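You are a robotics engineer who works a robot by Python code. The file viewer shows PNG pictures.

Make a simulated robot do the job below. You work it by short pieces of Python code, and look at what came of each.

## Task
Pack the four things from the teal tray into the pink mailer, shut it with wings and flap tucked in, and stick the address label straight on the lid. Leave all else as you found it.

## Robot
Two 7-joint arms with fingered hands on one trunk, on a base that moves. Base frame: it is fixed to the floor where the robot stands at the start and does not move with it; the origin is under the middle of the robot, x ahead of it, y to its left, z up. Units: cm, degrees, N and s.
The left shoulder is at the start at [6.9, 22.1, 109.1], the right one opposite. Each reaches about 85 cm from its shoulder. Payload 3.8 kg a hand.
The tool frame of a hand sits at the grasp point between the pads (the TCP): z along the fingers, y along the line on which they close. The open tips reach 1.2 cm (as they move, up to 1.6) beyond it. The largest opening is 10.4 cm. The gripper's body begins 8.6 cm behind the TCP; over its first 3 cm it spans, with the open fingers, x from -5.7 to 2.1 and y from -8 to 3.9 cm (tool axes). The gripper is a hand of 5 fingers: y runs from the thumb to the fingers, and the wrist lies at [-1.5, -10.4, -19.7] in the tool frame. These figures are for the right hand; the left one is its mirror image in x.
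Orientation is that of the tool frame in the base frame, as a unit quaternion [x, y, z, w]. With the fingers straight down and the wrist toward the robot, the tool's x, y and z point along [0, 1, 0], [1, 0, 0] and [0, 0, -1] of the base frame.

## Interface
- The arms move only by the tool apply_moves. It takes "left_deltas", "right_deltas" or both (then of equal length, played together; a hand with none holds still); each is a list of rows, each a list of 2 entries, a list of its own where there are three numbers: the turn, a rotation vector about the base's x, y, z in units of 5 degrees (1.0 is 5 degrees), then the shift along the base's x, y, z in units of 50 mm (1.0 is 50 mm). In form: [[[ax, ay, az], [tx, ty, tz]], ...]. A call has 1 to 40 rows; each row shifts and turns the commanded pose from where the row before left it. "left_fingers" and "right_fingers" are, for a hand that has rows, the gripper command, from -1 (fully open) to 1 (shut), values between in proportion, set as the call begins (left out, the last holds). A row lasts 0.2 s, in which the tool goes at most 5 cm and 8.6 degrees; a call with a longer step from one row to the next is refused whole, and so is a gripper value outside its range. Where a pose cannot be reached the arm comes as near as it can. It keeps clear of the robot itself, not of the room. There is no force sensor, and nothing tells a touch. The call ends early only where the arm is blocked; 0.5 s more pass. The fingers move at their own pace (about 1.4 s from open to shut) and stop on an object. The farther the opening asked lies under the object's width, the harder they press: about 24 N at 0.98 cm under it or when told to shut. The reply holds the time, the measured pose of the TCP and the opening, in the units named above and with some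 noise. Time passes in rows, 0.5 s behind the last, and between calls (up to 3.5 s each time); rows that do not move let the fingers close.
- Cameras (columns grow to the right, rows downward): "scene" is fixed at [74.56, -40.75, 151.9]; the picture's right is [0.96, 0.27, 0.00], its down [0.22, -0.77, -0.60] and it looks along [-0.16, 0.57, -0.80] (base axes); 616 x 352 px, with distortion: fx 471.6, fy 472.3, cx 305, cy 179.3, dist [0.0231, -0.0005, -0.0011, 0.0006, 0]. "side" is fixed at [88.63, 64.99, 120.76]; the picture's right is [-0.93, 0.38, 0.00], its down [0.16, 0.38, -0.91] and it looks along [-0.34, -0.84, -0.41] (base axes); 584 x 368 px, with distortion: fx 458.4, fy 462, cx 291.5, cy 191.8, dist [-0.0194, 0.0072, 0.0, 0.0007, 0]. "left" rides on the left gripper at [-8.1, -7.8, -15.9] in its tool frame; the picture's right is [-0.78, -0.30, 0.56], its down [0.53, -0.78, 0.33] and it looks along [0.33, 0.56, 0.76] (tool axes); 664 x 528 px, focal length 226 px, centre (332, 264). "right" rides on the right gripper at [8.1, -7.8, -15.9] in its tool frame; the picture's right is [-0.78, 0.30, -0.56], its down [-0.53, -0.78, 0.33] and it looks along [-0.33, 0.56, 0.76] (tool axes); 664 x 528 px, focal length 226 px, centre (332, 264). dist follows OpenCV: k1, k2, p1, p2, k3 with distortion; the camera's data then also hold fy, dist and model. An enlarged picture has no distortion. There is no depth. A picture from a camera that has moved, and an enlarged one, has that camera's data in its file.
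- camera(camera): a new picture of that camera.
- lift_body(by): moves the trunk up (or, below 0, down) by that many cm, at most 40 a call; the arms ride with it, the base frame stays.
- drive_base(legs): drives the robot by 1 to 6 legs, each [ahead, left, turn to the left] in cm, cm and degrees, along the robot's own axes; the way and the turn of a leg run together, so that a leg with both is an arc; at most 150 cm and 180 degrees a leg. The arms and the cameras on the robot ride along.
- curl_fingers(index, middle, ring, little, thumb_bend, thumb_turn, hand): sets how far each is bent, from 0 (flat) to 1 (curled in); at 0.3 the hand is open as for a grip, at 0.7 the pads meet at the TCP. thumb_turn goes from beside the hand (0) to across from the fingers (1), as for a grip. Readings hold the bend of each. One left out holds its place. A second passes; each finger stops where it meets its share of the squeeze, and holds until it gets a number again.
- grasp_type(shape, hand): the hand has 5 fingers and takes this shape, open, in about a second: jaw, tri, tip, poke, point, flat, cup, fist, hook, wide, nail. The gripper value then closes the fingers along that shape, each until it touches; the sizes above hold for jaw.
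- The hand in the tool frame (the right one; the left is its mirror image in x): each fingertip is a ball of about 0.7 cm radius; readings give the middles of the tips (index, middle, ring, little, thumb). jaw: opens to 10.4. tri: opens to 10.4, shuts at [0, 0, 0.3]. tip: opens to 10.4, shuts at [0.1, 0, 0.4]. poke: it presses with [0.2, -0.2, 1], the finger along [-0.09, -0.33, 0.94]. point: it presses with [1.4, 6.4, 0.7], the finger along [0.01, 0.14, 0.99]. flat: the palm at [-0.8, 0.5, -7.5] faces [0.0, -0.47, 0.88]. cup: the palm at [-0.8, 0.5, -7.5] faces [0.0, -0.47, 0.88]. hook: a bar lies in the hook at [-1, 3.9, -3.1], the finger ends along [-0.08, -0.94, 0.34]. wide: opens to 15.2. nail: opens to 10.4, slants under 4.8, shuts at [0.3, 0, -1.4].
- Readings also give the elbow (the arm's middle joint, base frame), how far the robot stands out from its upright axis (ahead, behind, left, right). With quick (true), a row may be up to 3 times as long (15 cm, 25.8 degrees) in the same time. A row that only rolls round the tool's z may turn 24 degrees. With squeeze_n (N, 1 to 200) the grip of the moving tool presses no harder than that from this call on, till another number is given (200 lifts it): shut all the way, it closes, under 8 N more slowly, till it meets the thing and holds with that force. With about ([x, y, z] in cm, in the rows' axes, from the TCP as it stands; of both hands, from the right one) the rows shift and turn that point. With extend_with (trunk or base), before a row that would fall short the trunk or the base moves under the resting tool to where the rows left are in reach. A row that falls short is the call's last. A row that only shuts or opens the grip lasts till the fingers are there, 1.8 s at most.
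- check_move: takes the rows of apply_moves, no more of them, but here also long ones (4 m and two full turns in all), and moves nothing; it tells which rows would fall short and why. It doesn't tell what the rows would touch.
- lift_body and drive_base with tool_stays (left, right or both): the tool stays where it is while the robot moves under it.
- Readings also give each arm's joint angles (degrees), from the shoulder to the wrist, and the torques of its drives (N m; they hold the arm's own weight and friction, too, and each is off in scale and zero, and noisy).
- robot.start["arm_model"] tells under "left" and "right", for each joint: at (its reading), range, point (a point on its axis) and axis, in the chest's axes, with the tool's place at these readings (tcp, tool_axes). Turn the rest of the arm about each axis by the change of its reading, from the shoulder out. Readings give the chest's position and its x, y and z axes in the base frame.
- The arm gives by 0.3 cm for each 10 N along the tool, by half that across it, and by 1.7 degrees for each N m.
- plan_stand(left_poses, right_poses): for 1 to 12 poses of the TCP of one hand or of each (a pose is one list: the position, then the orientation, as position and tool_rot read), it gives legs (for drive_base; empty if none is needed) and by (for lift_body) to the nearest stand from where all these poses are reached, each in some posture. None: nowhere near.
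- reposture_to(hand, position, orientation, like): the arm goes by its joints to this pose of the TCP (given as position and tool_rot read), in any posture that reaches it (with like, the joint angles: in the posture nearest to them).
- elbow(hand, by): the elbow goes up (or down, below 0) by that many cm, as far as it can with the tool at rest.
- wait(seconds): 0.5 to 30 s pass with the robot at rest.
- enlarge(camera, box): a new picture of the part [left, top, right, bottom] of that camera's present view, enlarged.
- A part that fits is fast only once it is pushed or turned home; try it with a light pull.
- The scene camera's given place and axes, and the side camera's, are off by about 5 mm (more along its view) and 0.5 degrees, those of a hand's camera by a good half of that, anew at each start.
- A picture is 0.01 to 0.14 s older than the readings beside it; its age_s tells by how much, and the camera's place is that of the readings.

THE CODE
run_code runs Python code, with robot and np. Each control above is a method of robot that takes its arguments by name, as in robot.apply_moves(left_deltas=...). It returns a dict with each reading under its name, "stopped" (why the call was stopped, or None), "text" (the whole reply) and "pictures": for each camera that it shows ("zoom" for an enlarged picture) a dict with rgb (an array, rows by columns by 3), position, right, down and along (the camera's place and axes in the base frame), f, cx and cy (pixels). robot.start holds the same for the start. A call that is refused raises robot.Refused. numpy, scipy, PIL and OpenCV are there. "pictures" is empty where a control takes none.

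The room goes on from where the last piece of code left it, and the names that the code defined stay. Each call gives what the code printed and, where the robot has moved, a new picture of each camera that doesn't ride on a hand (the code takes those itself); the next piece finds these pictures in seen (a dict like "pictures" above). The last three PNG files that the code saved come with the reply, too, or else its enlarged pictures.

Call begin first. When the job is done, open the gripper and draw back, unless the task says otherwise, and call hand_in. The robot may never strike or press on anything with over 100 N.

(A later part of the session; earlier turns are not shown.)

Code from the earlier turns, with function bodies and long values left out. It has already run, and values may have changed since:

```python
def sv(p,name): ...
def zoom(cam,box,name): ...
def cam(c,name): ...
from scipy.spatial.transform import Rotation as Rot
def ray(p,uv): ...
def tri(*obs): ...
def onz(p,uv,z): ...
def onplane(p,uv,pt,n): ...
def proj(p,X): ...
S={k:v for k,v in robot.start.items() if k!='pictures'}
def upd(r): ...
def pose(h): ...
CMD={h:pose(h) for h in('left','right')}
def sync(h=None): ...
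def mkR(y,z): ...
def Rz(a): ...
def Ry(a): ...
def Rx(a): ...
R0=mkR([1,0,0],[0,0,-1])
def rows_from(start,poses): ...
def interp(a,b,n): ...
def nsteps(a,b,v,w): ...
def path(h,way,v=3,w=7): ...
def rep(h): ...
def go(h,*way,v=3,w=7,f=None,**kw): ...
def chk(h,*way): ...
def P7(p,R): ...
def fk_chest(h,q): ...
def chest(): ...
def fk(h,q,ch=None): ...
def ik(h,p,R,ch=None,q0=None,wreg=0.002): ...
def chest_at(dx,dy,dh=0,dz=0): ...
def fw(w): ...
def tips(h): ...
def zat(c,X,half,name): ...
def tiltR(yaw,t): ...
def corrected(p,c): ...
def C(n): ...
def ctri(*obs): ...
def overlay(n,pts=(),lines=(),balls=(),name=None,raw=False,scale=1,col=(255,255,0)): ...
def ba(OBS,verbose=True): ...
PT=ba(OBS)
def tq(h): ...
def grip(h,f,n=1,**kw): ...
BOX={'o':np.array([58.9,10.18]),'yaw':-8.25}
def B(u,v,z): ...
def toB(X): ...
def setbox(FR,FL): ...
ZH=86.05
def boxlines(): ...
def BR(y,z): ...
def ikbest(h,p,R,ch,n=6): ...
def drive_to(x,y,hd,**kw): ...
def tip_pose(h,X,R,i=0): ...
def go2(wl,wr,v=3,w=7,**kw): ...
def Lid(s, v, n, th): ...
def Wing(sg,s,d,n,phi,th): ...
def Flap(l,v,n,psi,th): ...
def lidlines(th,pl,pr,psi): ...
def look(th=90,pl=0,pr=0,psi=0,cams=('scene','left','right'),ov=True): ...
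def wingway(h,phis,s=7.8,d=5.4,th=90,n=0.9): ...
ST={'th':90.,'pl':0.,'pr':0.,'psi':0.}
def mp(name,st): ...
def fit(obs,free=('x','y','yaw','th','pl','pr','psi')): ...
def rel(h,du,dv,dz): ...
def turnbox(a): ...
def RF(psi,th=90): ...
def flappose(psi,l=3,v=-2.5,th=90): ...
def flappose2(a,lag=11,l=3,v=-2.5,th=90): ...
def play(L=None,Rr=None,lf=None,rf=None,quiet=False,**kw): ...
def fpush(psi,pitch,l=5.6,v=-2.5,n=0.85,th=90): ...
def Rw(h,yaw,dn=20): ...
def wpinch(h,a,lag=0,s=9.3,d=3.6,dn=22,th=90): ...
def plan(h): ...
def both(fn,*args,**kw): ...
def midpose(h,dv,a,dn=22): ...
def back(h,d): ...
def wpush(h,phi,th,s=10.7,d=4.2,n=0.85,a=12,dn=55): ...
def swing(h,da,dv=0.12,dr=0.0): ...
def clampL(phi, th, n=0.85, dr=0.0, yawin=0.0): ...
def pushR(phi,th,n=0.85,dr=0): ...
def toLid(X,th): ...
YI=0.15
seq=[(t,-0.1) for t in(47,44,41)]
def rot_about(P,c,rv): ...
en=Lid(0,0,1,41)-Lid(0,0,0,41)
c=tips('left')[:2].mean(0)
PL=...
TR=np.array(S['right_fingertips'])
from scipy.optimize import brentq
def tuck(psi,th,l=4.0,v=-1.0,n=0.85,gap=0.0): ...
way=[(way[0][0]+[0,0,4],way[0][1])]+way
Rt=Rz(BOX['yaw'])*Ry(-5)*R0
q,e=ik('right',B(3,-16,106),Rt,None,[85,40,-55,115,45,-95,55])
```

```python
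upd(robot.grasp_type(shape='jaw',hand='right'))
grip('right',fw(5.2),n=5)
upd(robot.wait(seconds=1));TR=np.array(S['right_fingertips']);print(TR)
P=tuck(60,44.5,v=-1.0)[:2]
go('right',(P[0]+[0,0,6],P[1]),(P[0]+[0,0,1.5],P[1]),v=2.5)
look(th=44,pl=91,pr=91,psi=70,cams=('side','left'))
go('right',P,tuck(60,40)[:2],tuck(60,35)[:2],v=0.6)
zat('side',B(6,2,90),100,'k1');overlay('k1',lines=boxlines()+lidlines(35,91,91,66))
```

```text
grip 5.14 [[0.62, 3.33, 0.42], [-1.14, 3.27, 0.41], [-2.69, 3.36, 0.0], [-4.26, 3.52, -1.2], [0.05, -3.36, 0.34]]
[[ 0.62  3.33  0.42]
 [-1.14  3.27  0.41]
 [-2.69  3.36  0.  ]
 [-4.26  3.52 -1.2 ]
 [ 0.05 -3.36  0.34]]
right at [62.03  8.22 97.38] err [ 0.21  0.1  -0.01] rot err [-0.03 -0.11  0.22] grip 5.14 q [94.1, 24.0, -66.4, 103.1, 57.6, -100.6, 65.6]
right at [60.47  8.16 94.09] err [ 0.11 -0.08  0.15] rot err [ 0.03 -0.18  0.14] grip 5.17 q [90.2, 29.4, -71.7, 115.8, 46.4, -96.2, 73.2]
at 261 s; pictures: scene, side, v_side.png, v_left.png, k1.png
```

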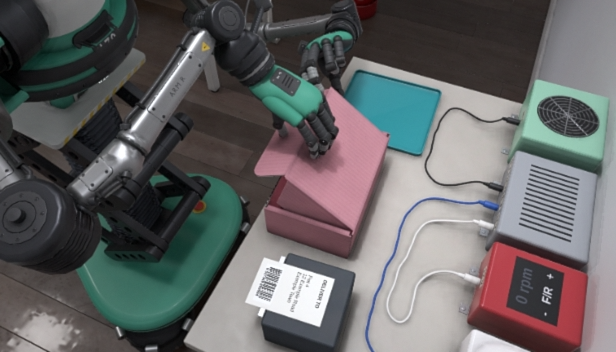

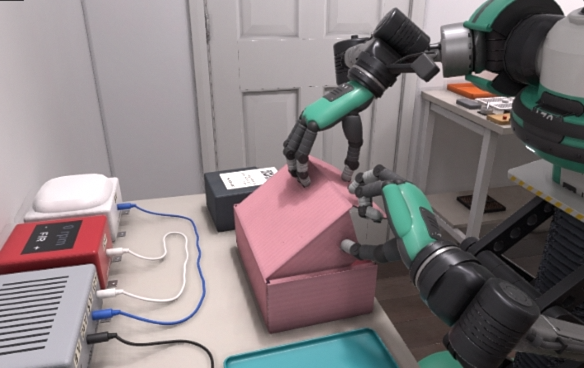

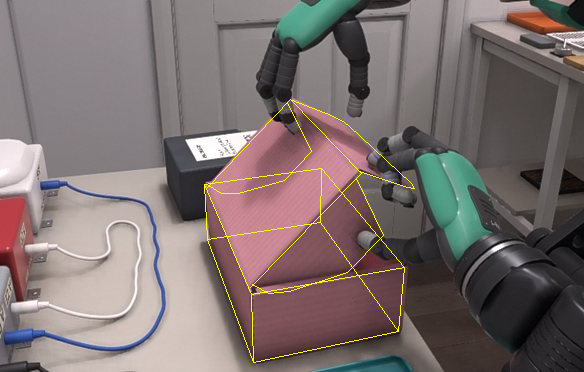

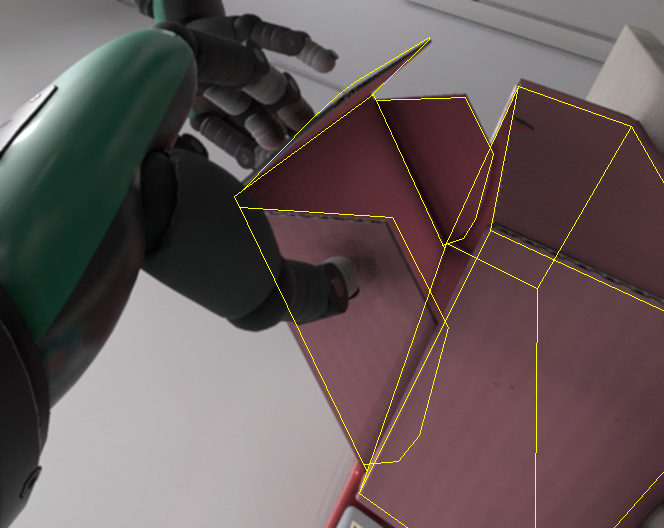

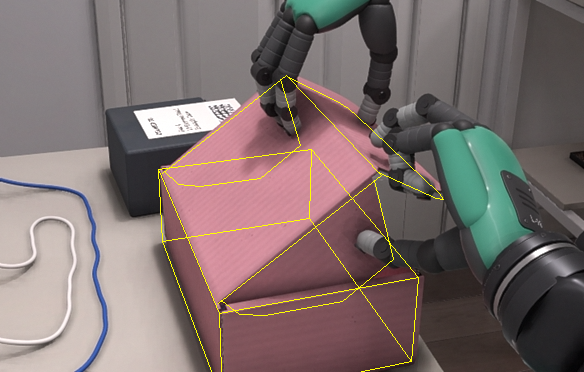

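```python
go('left',rel('left',0,7,1.5),rel('left',2,12,7))
upd(robot.grasp_type(shape='tip',hand='left'))
RB=Rz(BOX['yaw']-90)*R0*Ry(-2)
wl=[(B(12,22,99),RB),(B(17.5,12,96),RB),(B(17.5,1.5,92),RB),(B(17.3,1.5,85),RB)]
chk('left',*wl,(B(15.8,1.5,85),RB))
```

```text
left at [64.67 31.2  99.7 ] err [-0.03  0.04  0.01] rot err [ 0.01  0.06 -0.16] grip 5.73 q [32.7, 28.1, 14.7, 92.3, 122.9, -89.1, -96.9]
every row is in reach
left fingertips at the last pose, as now bent (base frame): [[73.4, 3.9, 84.9], [74.9, 9.9, 89.6], [76.6, 10.2, 90.6], [77.7, 10.2, 91.1], [74.3, 15.7, 84.9]]
at 264 s; pictures: scene, side
```

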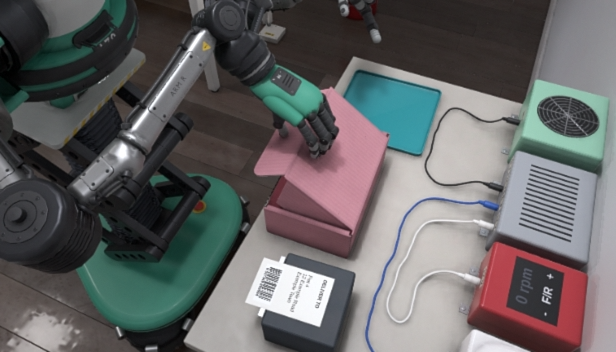

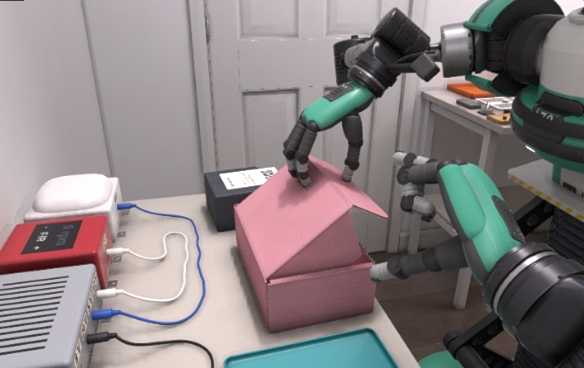

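```python
go('left',*wl,f=fw(8.5))
print(toB(tips('left')))
zat('scene',B(6,0,88),85,'v_scene');zat('side',B(6,2,87),100,'v_side');zat('right',B(1,-2,87),120,'v_right')
```

```text
left at [75.42  9.76 85.06] err [0.01 0.24 0.06] rot err [ 0.03  0.06 -0.32] grip 8.48 q [85.1, 4.1, -44.1, 33.7, 78.1, -84.9, -66.6]
[[17.25 -3.2  84.69]
 [18.28  2.12 89.74]
 [20.05  2.51 90.6 ]
 [21.06  2.5  91.1 ]
 [17.27  6.85 84.73]]
at 269 s; pictures: scene, side, v_scene.png, v_side.png, v_right.png
```

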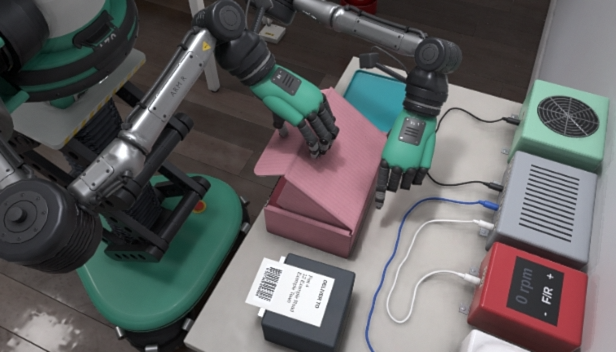

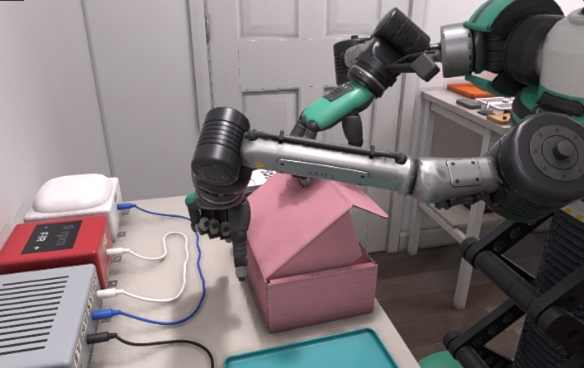

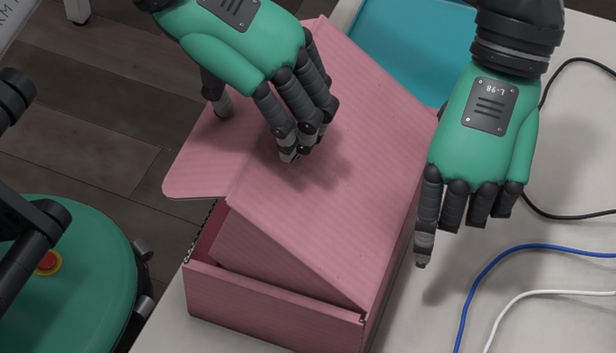

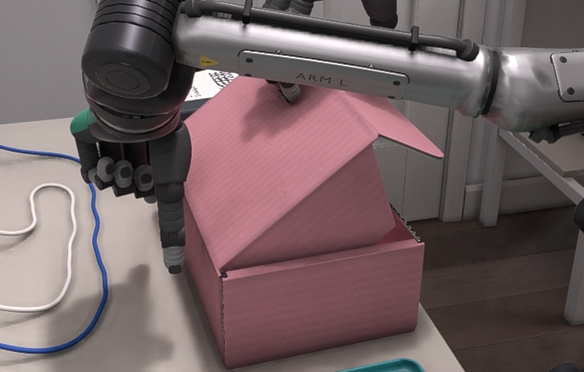

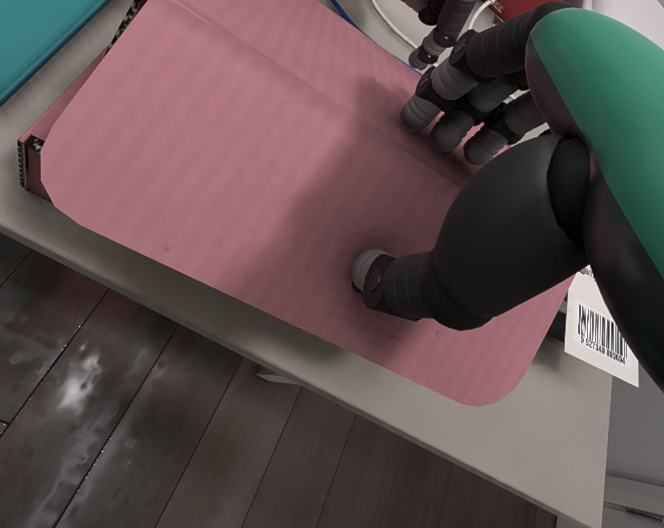

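```python
ST.update(th=35,pl=91,pr=91,psi=64)
fit({'v_scene':{'FR':(183,265),'FRb':(188,313),'LR':(226,197),'LL':(323,16),'HR':(364,319),'PR':(164,193)},
'v_side':{'FL':(424,243),'FLb':(416,331),'BLb':(226,368),'LL':(377,134),'PL':(442,157),'HL':(222,273)},
'v_right':{'FL':(17,140),'FLb':(22,188),'PL':(72,222),'PR':(490,404)}},free=('x','y','yaw','th','psi'))
print(toB(tips('left'))[[0,4]],toLid(tips('right'),ST['th']))
```

```text
{'o': array([57.71,  9.66]), 'yaw': -5.462218309316815} {'th': 38.5, 'pl': 91.0, 'pr': 91.0, 'psi': 68.6} rms 0.3
[[17.64 -3.16 84.69]
 [17.55  6.89 84.73]] [[11.53 -0.55  0.5 ]
 [11.63 -2.18  0.61]
 [11.73 -3.83  0.88]
 [12.38 -5.4   1.9 ]
 [16.58 -1.19 -3.83]]
at 269 s; pictures: v_scene.png, v_side.png, v_right.png
```

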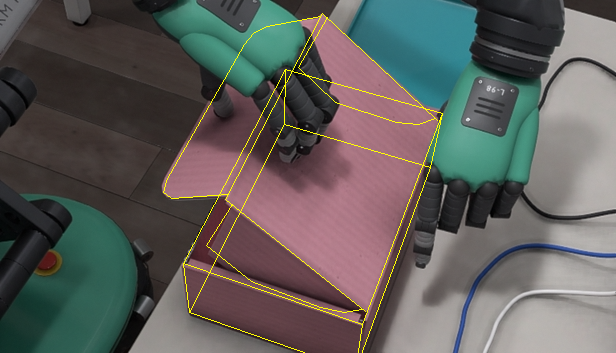

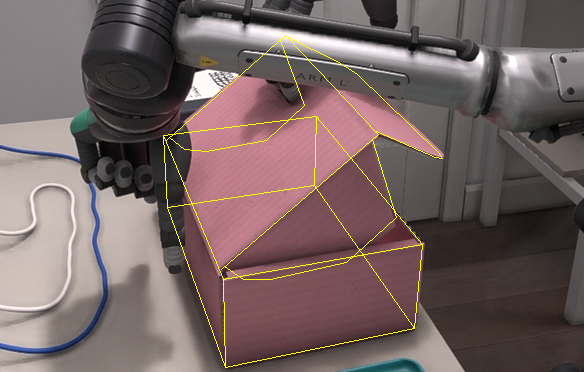

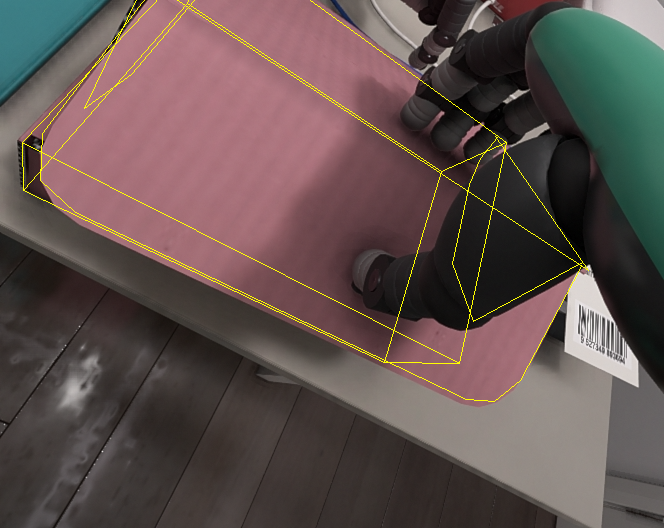

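```python
RB=Rz(BOX['yaw']-90)*R0*Ry(-2)
go('left',(B(15.75,1.7,85),RB),v=0.5);print(toB(tips('left'))[[0,4]])
TR=np.array(S['right_fingertips'])
def tk(psi,th,l=4.3): return tuck(psi,th,l=l,v=-1.2,n=0.6,gap=-0.45)[:2]
p=tk(68.6,38.5);print(p[0]-CMD['right'][0],np.degrees((p[1]*CMD['right'][1].inv()).as_rotvec()))
seq=[(69,38),(75,37),(81,36.2),(87,35.5),(93,35),(100,34.5)]
go('right',*[tk(*a) for a in seq],v=0.4,w=2.5)
print(toLid(tips('right'),34.5)[[0,4]],toB(tips('left'))[[0,4]])
def look2(th,psi):
    for c,X,hf in(('scene',B(4,-5,87),55),('side',B(3,5,87),70),('right',B(1,2,87),110)):
        zat(c,X,hf,'v_'+c);overlay('v_'+c,name='o_'+c,lines=[[B(0,-11.5,ZH),B(0,11.5,ZH)]]+lidlines(th,91,91,psi)[3:])
look2(34.5,100)
```

```text
left at [73.33  9.87 85.15] err [-0.22  0.01  0.15] rot err [ 0.13 -0.06 -0.04] grip 8.48 q [80.7, 10.0, -46.7, 47.6, 80.7, -85.0, -60.2]
[[15.52 -3.25 84.77]
 [15.49  6.8  84.83]]
[ 0.3  -0.05 -0.1 ] [ 0.07  0.76 -0.62]
right at [61.54  8.12 91.66] err [-0.07  0.03  0.03] rot err [0.07 0.34 0.49] grip 5.27 q [87.4, 31.2, -76.8, 119.6, 33.2, -92.2, 77.6]
[[ 9.54 -0.55  0.51]
 [14.34 -1.21 -4.34]] [[15.46 -2.84 84.77]
 [15.66  6.43 84.83]]
at 273 s; pictures: scene, side, o_side.png, v_right.png, o_right.png
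```

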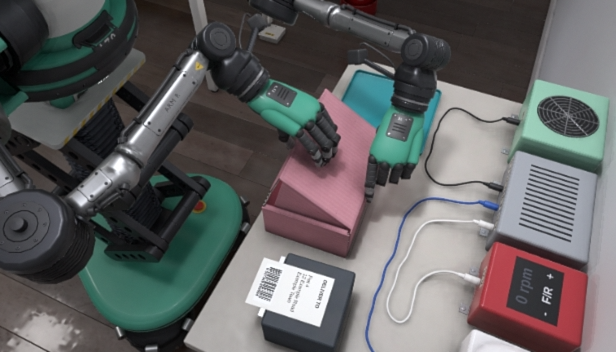

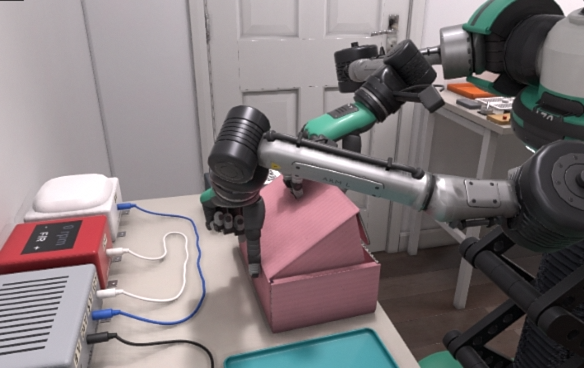

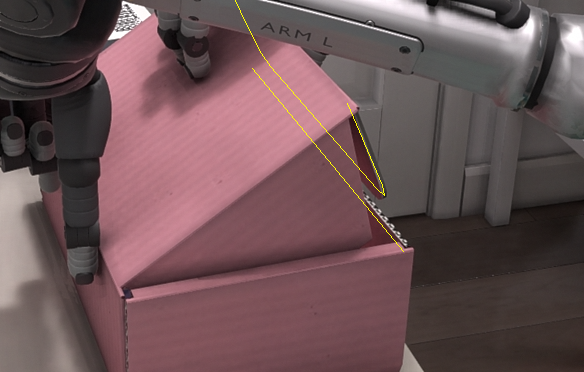

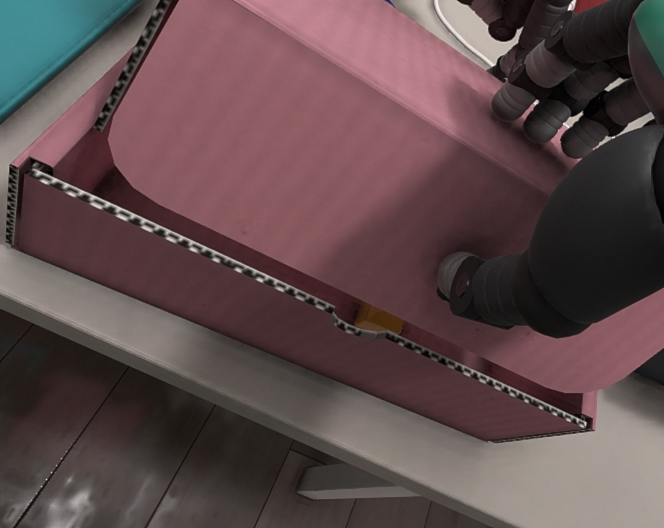

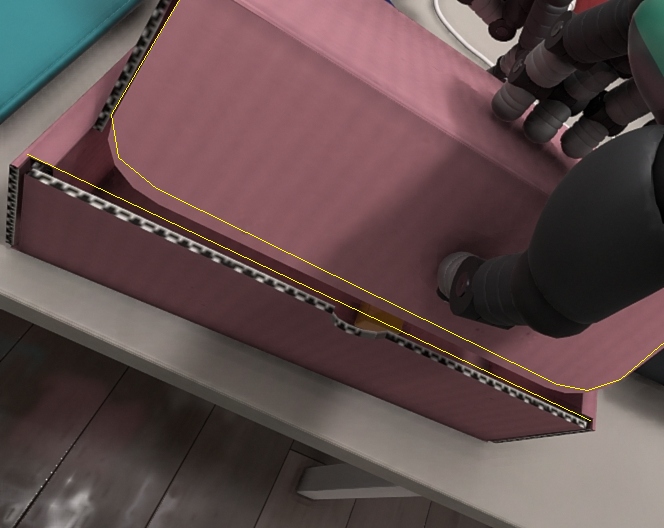

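View /workdir/runs/start0/v_scene.png

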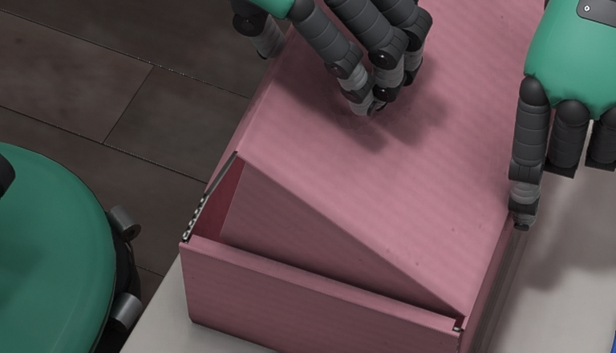

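View /workdir/runs/start0/v_side.png

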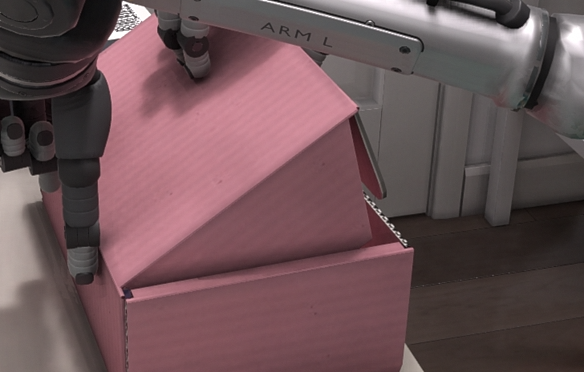

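```python
def lineplane(n,a,b):
    o,d1=ray(C(n),a);_,d2=ray(C(n),b);return o,np.cross(d1,d2)
o,nn=lineplane('v_right',(146,198),(556,388));Ft=onplane(C('v_side'),(384,196),o,nn)
o,nn=lineplane('v_right',(35,173),(586,424));Wt=onplane(C('v_side'),(406,245),o,nn)
print('flap tip',toB(Ft),'wall top',toB(Wt),'wall top (scene)',toB(onplane(C('v_scene'),(185,238),o,nn)))
print('crease',toB(onplane(C('v_scene'),(238,153),B(0,-10.45,0),B(0,1,0)-B(0,0,0))),toB(onplane(C('v_side'),(356,107),B(0,10.45,0),B(0,1,0)-B(0,0,0))))
```

```text
flap tip [-0.24  8.42 87.53] wall top [-0.39 10.99 86.07] wall top (scene) [ -0.22 -11.22  86.12]
crease [  2.78 -10.45  94.03] [ 2.73 10.45 94.22]
at 273 s; pictures: none, as the robot has not moved
```

```python
seq=[(102,34),(104.5,33),(104.5,31),(104.5,29),(104.5,27),(104.5,25)]
go('right',*[tk(*a) for a in seq],v=0.4,w=2.5)
print(tq('right'))
for c,X,hf in(('scene',B(4,-5,87),55),('side',B(3,5,87),70),('right',B(1,2,87),110)): zat(c,X,hf,'v_'+c)
```

```text
right at [61.    8.31 89.84] err [-0.18  0.17  0.21] rot err [0.06 0.28 0.44] grip 5.23 q [85.6, 33.0, -83.4, 124.7, 19.0, -91.0, 83.9]
[ 8.93  0.1  11.13  0.21 -1.95  0.18  0.2 ]
at 275 s; pictures: scene, side, v_scene.png, v_side.png, v_right.png
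```

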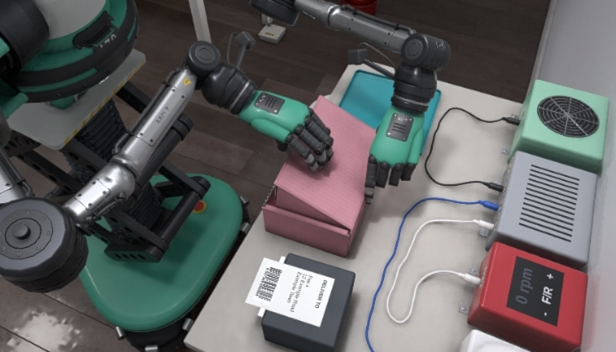

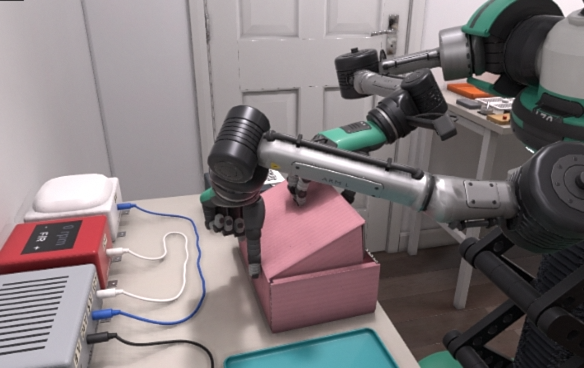

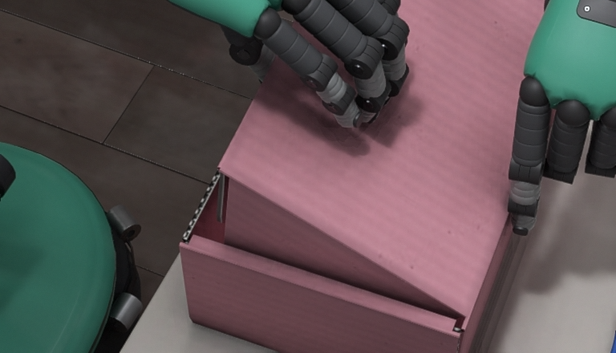

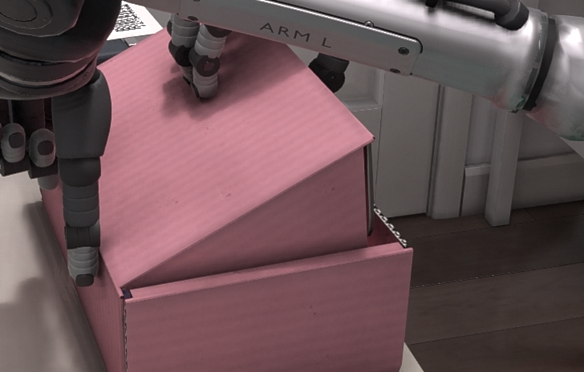

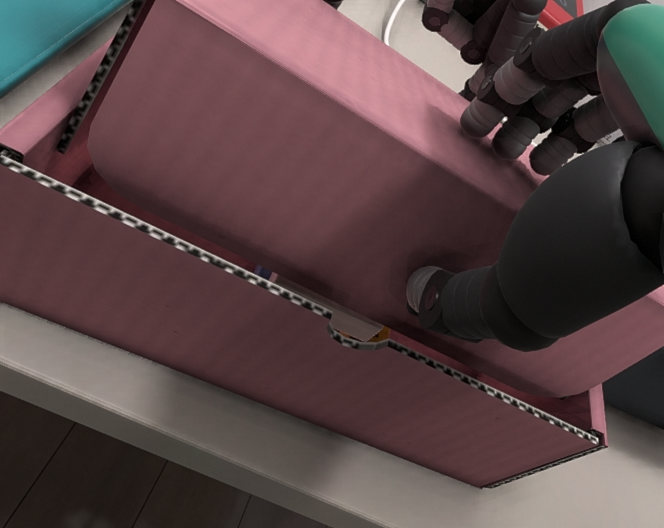

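```python
o,nn=lineplane('v_right',(125,204),(556,396));Ft=toB(onplane(C('v_side'),(371,233),o,nn))
Cr=toB(onplane(C('v_scene'),(224,168),B(0,-10.45,0),B(0,1,0)-B(0,0,0)));Cl=toB(onplane(C('v_side'),(371,138),B(0,10.45,0),B(0,1,0)-B(0,0,0)))
print(Ft,Cr,Cl,toB(tips('right')))
c=(Cr+Cl)/2;th=np.degrees(np.arctan2(c[2]-86.2,14.45-c[0]));print(th,th+np.degrees(np.arctan2(c[2]-Ft[2],c[0]-Ft[0])))
```

```text
[ 0.4   8.54 85.42] [  1.97 -10.45  92.41] [ 1.8  10.45 92.38] [[ 6.63 -0.42 90.64]
 [ 6.57 -2.07 90.73]
 [ 6.56 -3.7  91.06]
 [ 6.29 -5.27 92.23]
 [ 0.39 -1.01 88.35]]
26.243899957290424 104.23018029411894
at 275 s; pictures: none, as the robot has not moved
```

```python
go('right',*[tk(*a) for a in[(103,23),(101.5,21)]],v=0.4,w=2.5)
BOX['o']=B(-0.4,0,0)[:2]
def fing(th,s,pitch,n=0.6,v=-0.5):
    R=Rz(BOX['yaw'])*Ry(-pitch)*R0;return (Lid(s,v,n,th)-R.apply(TR[0]),R)
c=toLid(CMD['right'][0]+CMD['right'][1].apply(TR[0]),21);print(c)
S0=c[0]
go('right',fing(20.5,S0,25,n=c[2],v=c[1]),fing(19,S0,12,n=c[2],v=c[1]),fing(16,S0,3,n=c[2],v=c[1]),v=0.5,w=3)
print(toB(tips('right')),tq('right'))
for cc,X,hf in(('scene',B(4,-5,87),55),('side',B(3,5,87),70),('right',B(1,2,87),110)): zat(cc,X,hf,'v_'+cc)
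```

```text
right at [60.8   8.25 89.06] err [0.07 0.07 0.14] rot err [0.07 0.21 0.49] grip 5.23 q [84.1, 33.6, -86.5, 126.7, 11.5, -91.1, 86.4]
[ 8.98 -0.6   0.69]
right at [60.37  8.24 89.55] err [0.1  0.02 0.05] rot err [ 0.04 -0.33  0.36] grip 5.11 q [86.5, 30.3, -75.6, 116.3, 41.1, -92.7, 75.5]
[[ 6.48 -0.58 89.34]
 [ 6.33 -2.26 89.33]
 [ 6.56 -3.83 89.74]
 [ 6.66 -5.4  90.95]
 [-0.15 -1.19 89.11]] [ 8.54  0.69 10.13  0.76 -0.3  -0.31  0.01]
at 278 s; pictures: scene, side, v_scene.png, v_side.png, v_right.png
```

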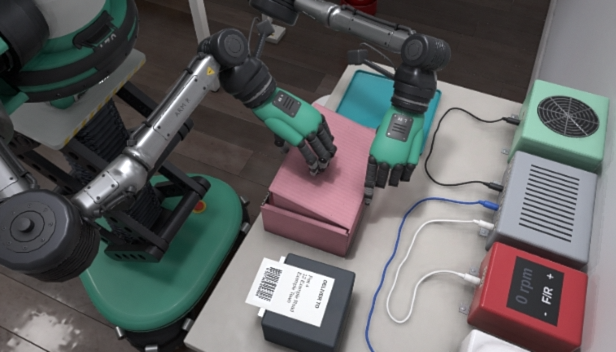

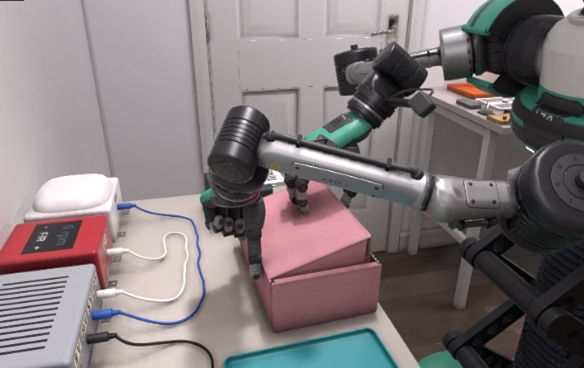

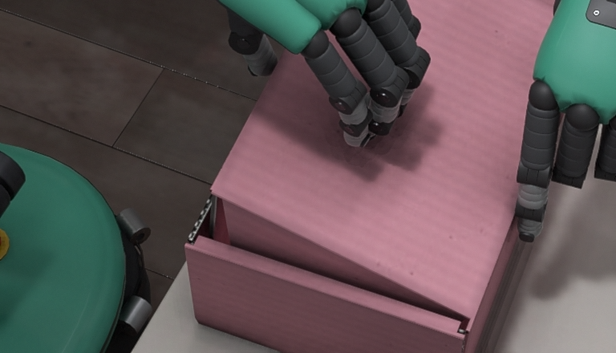

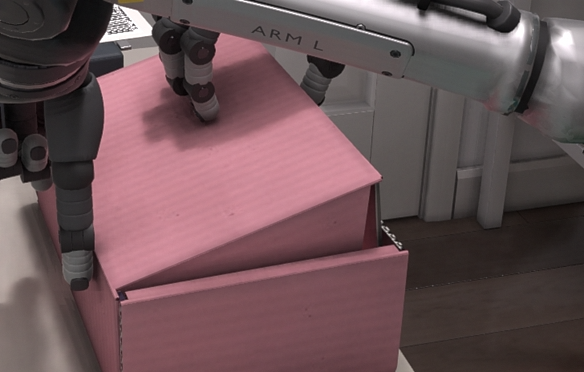

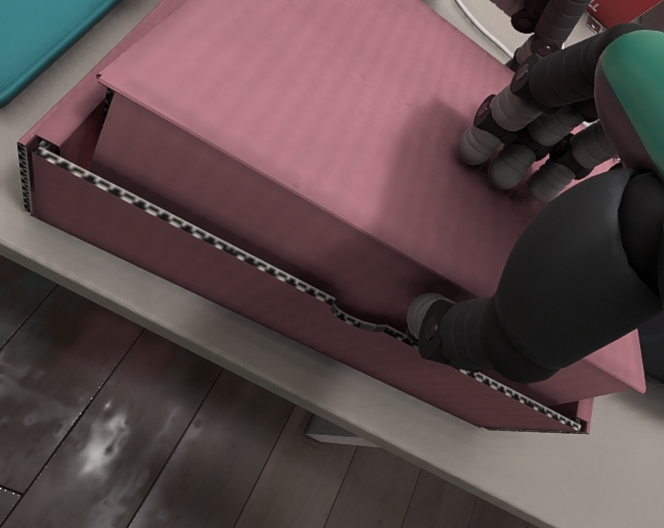

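```python
upd(robot.curl_fingers(thumb_bend=0.3,hand='right'))
print(S['right_fingertips'])
go('right',*[fing(t,S0,3,n=c[2],v=c[1]) for t in(12,8,4)],v=0.5,w=3)
for t in(2,0.5,-1,-2.5):
    go('right',fing(t,S0,3,n=c[2],v=c[1]),quiet=True);e=pose('right')[0]-CMD['right'][0];print(t,toB(tips('right'))[:2,2],e,tq('right'))
    if e[2]>0.4:break
for cc,X,hf in(('scene',B(4,-5,86),55),('side',B(3,5,86),70),('right',B(1,2,86),110)): zat(cc,X,hf,'v_'+cc)
```

```text
[[0.56, 3.28, 0.4], [-1.12, 3.12, 0.4], [-2.69, 3.36, 0.0], [-4.26, 3.52, -1.2], [-0.49, -5.82, 0.17]]
right at [59.9   8.38 87.61] err [ 0.1   0.11 -0.06] rot err [ 0.04 -0.33  0.27] grip 7.77 q [84.6, 30.7, -77.0, 117.2, 38.7, -91.9, 76.7]
2 [87.17 87.17] [ 0.13 -0.01  0.02] [ 9.2  -0.18  9.98  1.31 -0.52 -0.08  0.12]
0.5 [86.94 86.94] [0.08 0.01 0.02] [ 8.77 -0.03 10.15  1.08 -0.69 -0.06  0.07]
-1 [86.69 86.72] [ 0.02 -0.02  0.04] [ 9.57  0.06 10.25  1.44 -0.55 -0.22  0.01]
-2.5 [86.59 86.6 ] [ 0.17 -0.05  0.15] [ 8.37  0.29  9.41  0.8  -0.53 -0.14  0.08]
at 283 s; pictures: scene, side, v_scene.png, v_side.png, v_right.png
```

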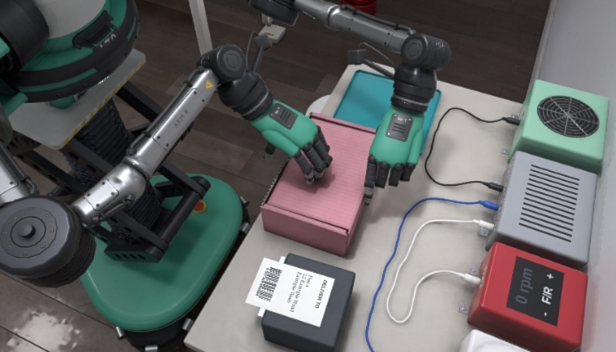

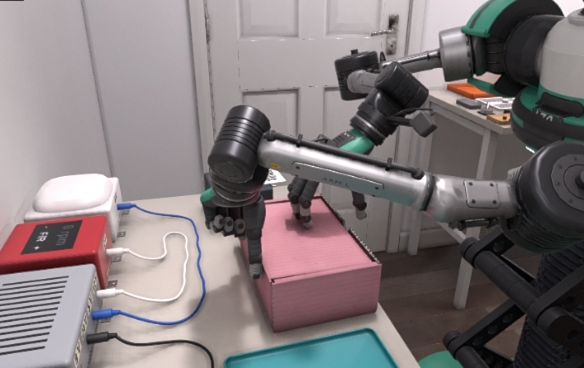

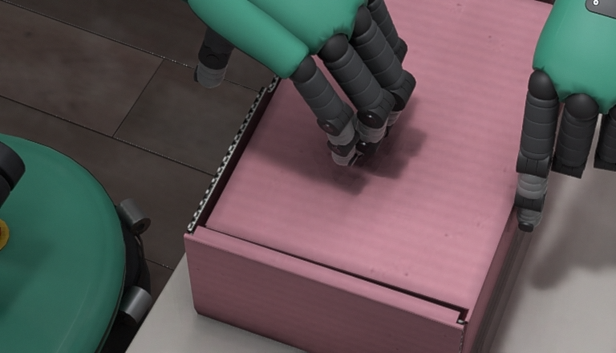

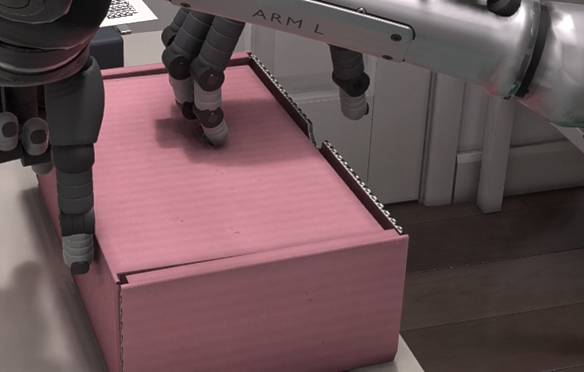

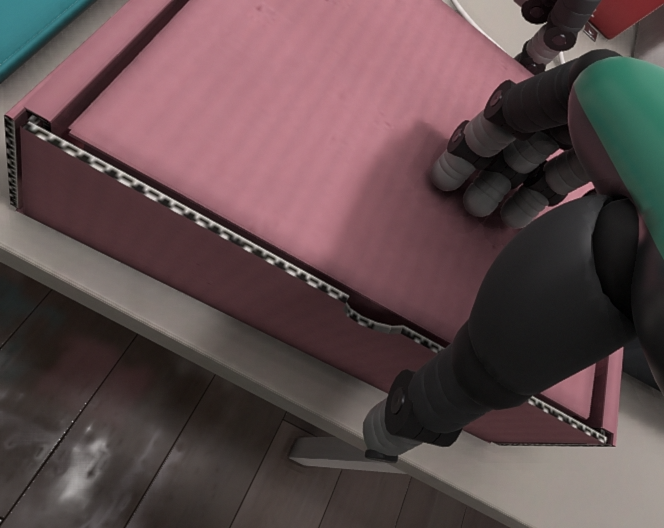

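```python
go('right',rel('right',0,0,1.5),v=0.4)
go2([rel('left',1.2,0,0),rel('left',1.2,3,10),rel('left',-6,22,14)],[rel('right',0,0,1),rel('right',0,-3,6),rel('right',-2,-12,8)])
upd(robot.wait(seconds=3))
for cc,X,hf in(('scene',B(7,0,86),70),('side',B(7,3,85),75),('right',B(5,0,86),120)): zat(cc,X,hf,'v_'+cc)
```

```text
right at [59.68  8.36 88.03] err [-0.03  0.08 -0.13] rot err [ 0.05 -0.    0.44] grip 7.74 q [85.6, 31.0, -77.3, 117.7, 39.7, -92.1, 77.1]
left at [69.42 32.36 98.97] err [-0.25  0.03 -0.03] rot err [ 0.01 -0.05 -0.15] grip 8.74 q [82.4, 40.9, -36.7, 71.2, 96.6, -106.3, -57.1]
right at [56.69 -3.34 96.14] err [ 0.11  0.14 -0.02] rot err [ 0.21 -0.01  0.36] grip 7.73 q [87.9, 53.9, -63.2, 129.7, 55.7, -91.6, 65.3]
at 290 s; pictures: scene, side, v_scene.png, v_side.png, v_right.png
```

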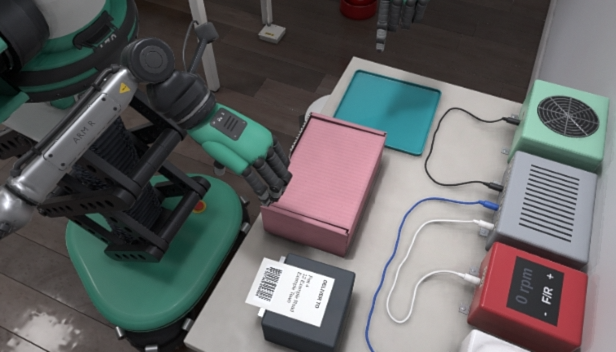

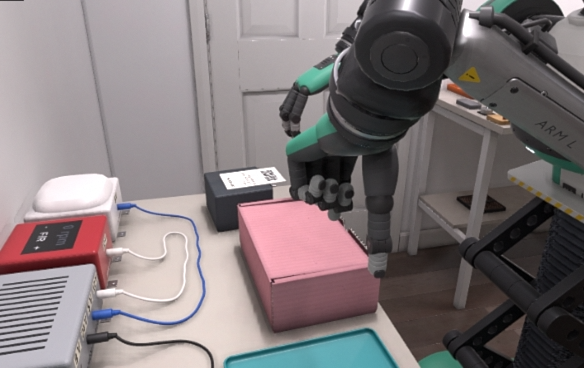

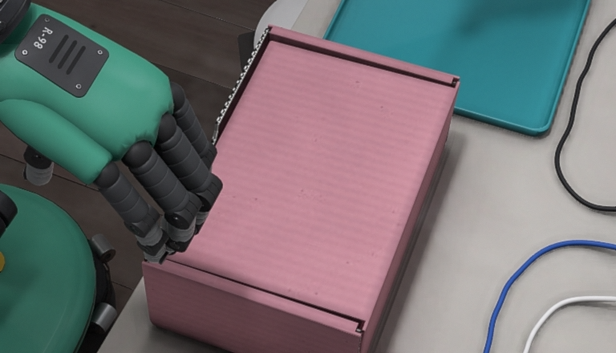

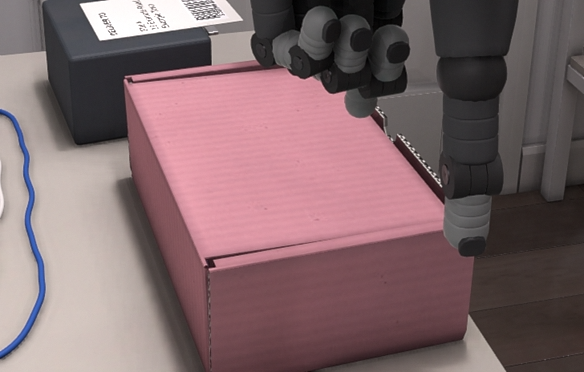

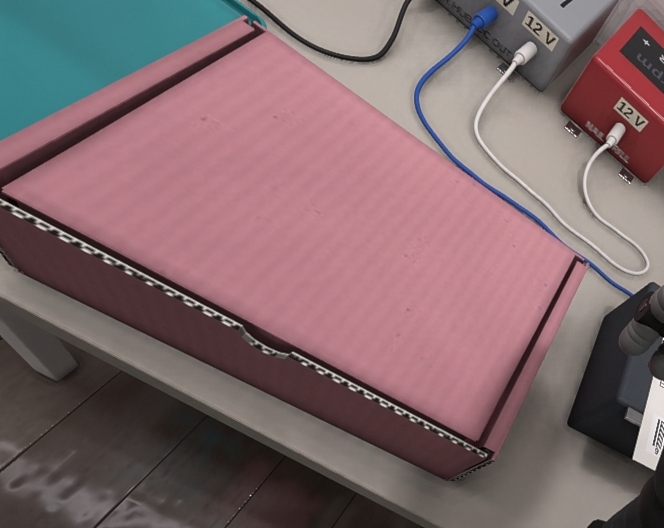

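```python
ST.update(th=-2,psi=90)
fit({'v_scene':{'FR':(143,263),'FRb':(151,324),'FL':(268,26),'HL':(459,78),'HR':(363,333)},'v_side':{'HL':(207,266),'HR':(125,78),'FLb':(466,338)},'v_right':{'FR':(492,461),'FRb':(447,478),'HR':(587,262),'HL':(249,17)}},free=('x','y','yaw'))
LB=np.array([PT['lab%d'%i] for i in(1,2,3,4)]);print(LB)
la=(LB[1]+LB[2]-LB[0]-LB[3])/2;LYAW=np.degrees(np.arctan2(la[1],la[0]));print(LYAW,np.linalg.norm(la),np.linalg.norm(LB[0]-LB[3]))
LN=(LB[0]+LB[3])/2
def Rlab(yaw,dn): return Rz(yaw)*Ry(-(90-dn))*R0
for st in[(-2,8,-3,0),(3,8,-3,0),(3,4,-3,0),(3,8,-3,-6)]:
    ch=chest_at(*st);print(st)
    for nm,h,p,R in[('pre','right',LN+[-6,0,1],Rlab(LYAW,10)),('pick','right',LN+[1,0,0],Rlab(LYAW,10)),('lift','right',LN+[-2,0,7],Rlab(LYAW,10)),('place','right',B(3,0,89.5),Rlab(BOX['yaw'],20)),('press','left',B(12,0,87),Rz(-55)*Ry(-15)*R0),('pressR','right',B(12,0,87),Ry(-10)*R0)]:
        print('  ',nm,*ikbest(h,p,R,ch))
```

```text
{'o': array([57.25,  9.69]), 'yaw': -5.410272765711608} {'th': -2.0, 'pl': 91.0, 'pr': 91.0, 'psi': 90.0} rms 0.16
[[ 59.43 -10.39  85.81]
 [ 70.79 -10.84  85.72]
 [ 70.52 -18.39  85.72]
 [ 59.15 -17.94  85.74]]
-2.260007698808352 11.377451644927847 7.5532738780998185
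(-2, 8, -3, 0)
   pre [  7.  37. -29. 110.  74.  45. -52.] 0.0
   pick [ 20.  31. -32.  95.  71.  42. -47.] 0.0
   lift [ 11.  26. -18. 112.  77.  28. -61.] 0.0
   place [ 51.  13. -71.  91. -66. -71.  93.] 0.01
   press [ 79.  22. -56.  61.  81. -52. -29.] 0.0
   pressR [ 90.   7. -78.  62.  36. -65.  58.] 0.0
(3, 8, -3, 0)
   pre [ -2.  41. -27. 118.  73.  49. -53.] 0.0
   pick [ 10.  33. -28. 105.  70.  43. -49.] 0.0
   lift [  73.   63. -102.  121.  -68.  -82.  123.] 0.0
   place [ 40.  13. -67. 100. -74. -70.  87.] 0.01
   press [ 73.  30. -55.  79.  75. -52. -17.] 0.0
   pressR [ 88.  14. -79.  79.  33. -72.  65.] 0.0
(3, 4, -3, 0)
   pre [ -2.  31. -28. 117.  67.  45. -56.] 0.0
   pick [ 11.  28. -31. 104.  69.  43. -54.] 0.0
   lift [  1.  20. -19. 121.  72.  28. -66.] 0.0
   place [ 43.   7. -70.  94. -73. -73.  87.] 0.03
   press [ 72.  35. -54.  81.  80. -53. -22.] 0.0
   pressR [ 89.   7. -80.  73.  33. -73.  67.] 0.0
(3, 8, -3, -6)
   pre [  4.  52. -32. 128.  90.  54. -64.] 0.0
   pick [  6.  26. -18. 114.  73.  29. -58.] 0.0
   lift [  9.  42. -22. 129. 102.  40. -78.] 0.0
   place [ 45.  14. -66. 107. -66. -72.  78.] 0.0
   press [ 79.  30. -54.  80.  77. -57. -14.] 0.0
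   pressR [ 93.  13. -76.  80.  38. -77.  62.] 0.0
at 290 s; pictures: v_scene.png, v_side.png, v_right.png
```

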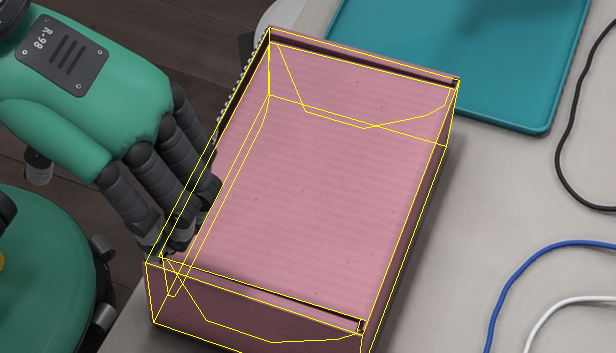

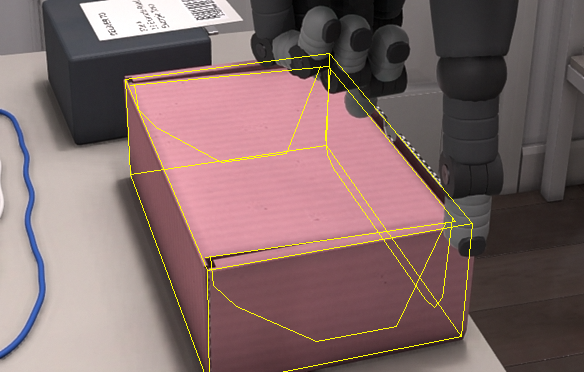

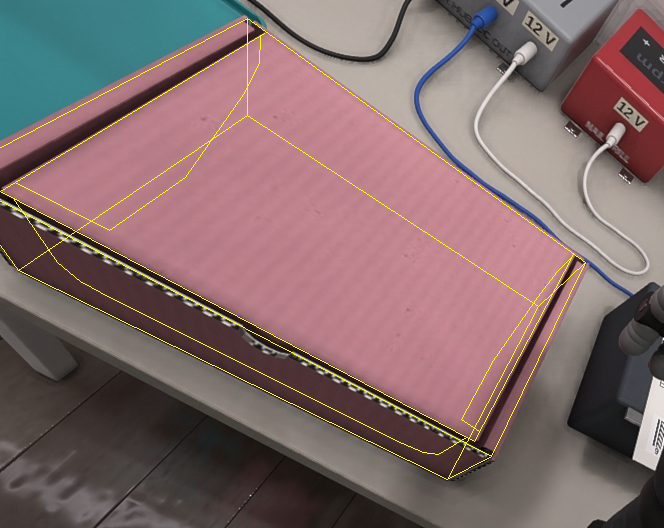

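```python
go('left',(B(6,30,101),Rz(-55)*R0))
go('right',(B(0,-18,102),None))
drive_to(2,8,-3)
print(pose('left')[0],pose('right')[0])
RL=Rlab(LYAW,10)
pre=LN+[-9,-2,12]
q,e=ik('right',pre,RL,None,[-2,41,-27,118,73,49,-53]);print(q,e)
r=upd(robot.reposture_to(hand='right',position=list(map(float,pre)),orientation=list(map(float,RL.as_quat())),like=list(map(float,q))));sync('right');rep('right')
upd(robot.grasp_type(shape='tri',hand='right'))
chk('right',(LN+[-9,0,3],RL),(LN+[-5,0,0.8],RL),(LN+[1,0,0],RL),(LN+[-2,0,7],RL),(B(3,0,93),Rlab(BOX['yaw'],18)),(B(3,0,89),Rlab(BOX['yaw'],18)))
```

```text
left at [ 65.8   39.   101.11] err [-0.26  0.01  0.11] rot err [-0.18  0.18  0.02] grip 8.74 q [68.4, 65.6, -27.7, 99.9, 94.4, -87.7, -19.3]
right at [ 55.62  -8.25 102.17] err [ 0.06 -0.02  0.17] rot err [ 0.12 -0.25  0.44] grip 7.73 q [93.1, 61.3, -56.4, 128.4, 67.1, -92.7, 57.6]
[1.68, 8.41, -2.9] [5.01, 8.1, 109.72]
[ 55.53  36.24 100.99] [ 49.37 -11.71 102.06]
[-10.09  49.05 -11.65 137.94  94.48  43.43 -68.82] 0.0010082434496370123
Traceback (most recent call last):
  File "code83", line 9, in <module>
    r=upd(robot.reposture_to(hand='right',position=list(map(float,pre)),orientation=list(map(float,RL.as_quat())),like=list(map(float,q))));sync('right');rep('right')
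          ~~~~~~~~~~~~~~~~~~^^^^^^^^^^^^^^^^^^^^^^^^^^^^^^^^^^^^^^^^^^^^^^^^^^^^^^^^^^^^^^^^^^^^^^^^^^^^^^^^^^^^^^^^^^^^^^^^^^^^^^^^^^^^^^
Refused: it found no way there; nothing moved
at 295 s; pictures: scene, side
```

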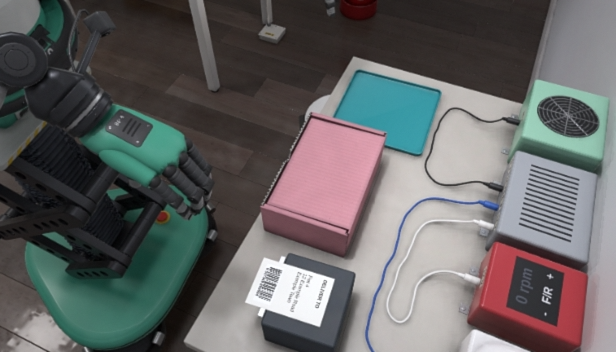

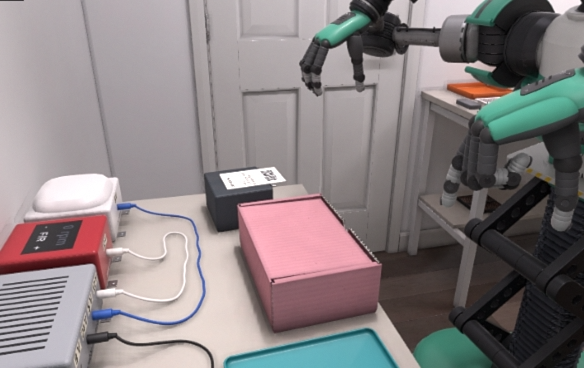

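```python
way=[([56,-22,102],Rlab(LYAW,55)),([60,-24,100],Rlab(LYAW,25)),([58,-20,96],RL),(LN+[-5,0,5],RL)]
chk('right',*way,(LN+[-5,0,0.8],RL),(LN+[1,0,0],RL),(LN+[-2,0,7],RL),(B(3,0,93),Rlab(BOX['yaw'],18)),(B(3,0,89),Rlab(BOX['yaw'],18)))
```

```text
every row is in reach
right fingertips at the last pose, as now bent (base frame): [[61.7, 9.9, 92.0], [61.4, 8.2, 91.7], [61.0, 6.6, 92.2], [59.8, 5.1, 92.8], [58.5, 9.2, 83.4]]
at 295 s; pictures: scene, side
```

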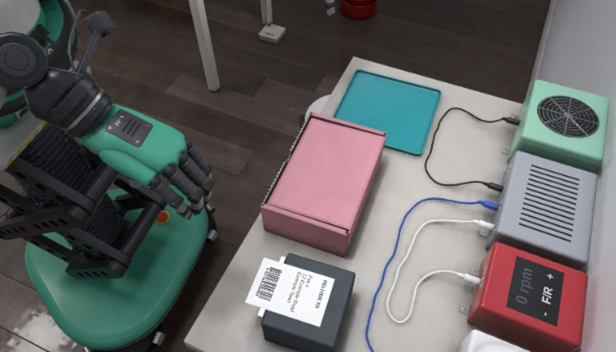

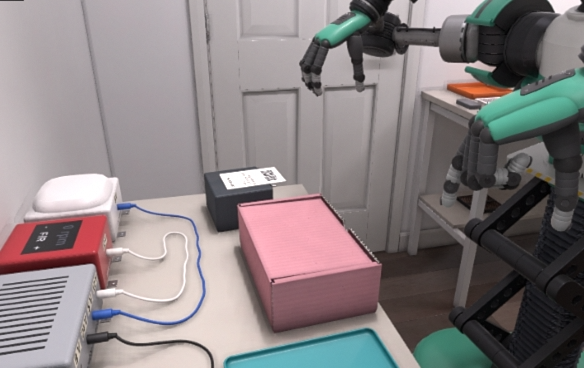

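```python
upd(robot.grasp_type(shape='tri',hand='right'))
go('right',*way,f=fw(3))
go('right',(LN+[-4,0,1.0],RL),v=1.5)
print(S['right_fingertips'],S['right_elbow'])
zat('right',LN+[2,0,-1],70,'k1');zat('side',LN+[0,0,-1],35,'k2');zat('scene',LN+[0,0,0],55,'k3')
```

```text
right at [ 54.24 -14.12  90.71] err [-0.05  0.05 -0.06] rot err [0.05 0.1  0.19] grip 2.89 q [48.8, 64.6, -80.5, 122.0, -76.9, -76.4, 121.1]
right at [ 55.35 -14.19  86.66] err [ 0.06 -0.02 -0.11] rot err [ 0.04 -0.02  0.07] grip 2.89 q [46.9, 59.9, -81.4, 113.6, -80.5, -77.1, 125.4]
[[0.86, 2.19, 0.41], [-0.83, 2.13, 0.35], [-2.58, -0.76, -5.56], [-3.69, -0.76, -6.21], [0.02, -2.29, 0.28]] [16.85, -38.46, 94.82]
at 301 s; pictures: scene, side, k1.png, k2.png, k3.png
```

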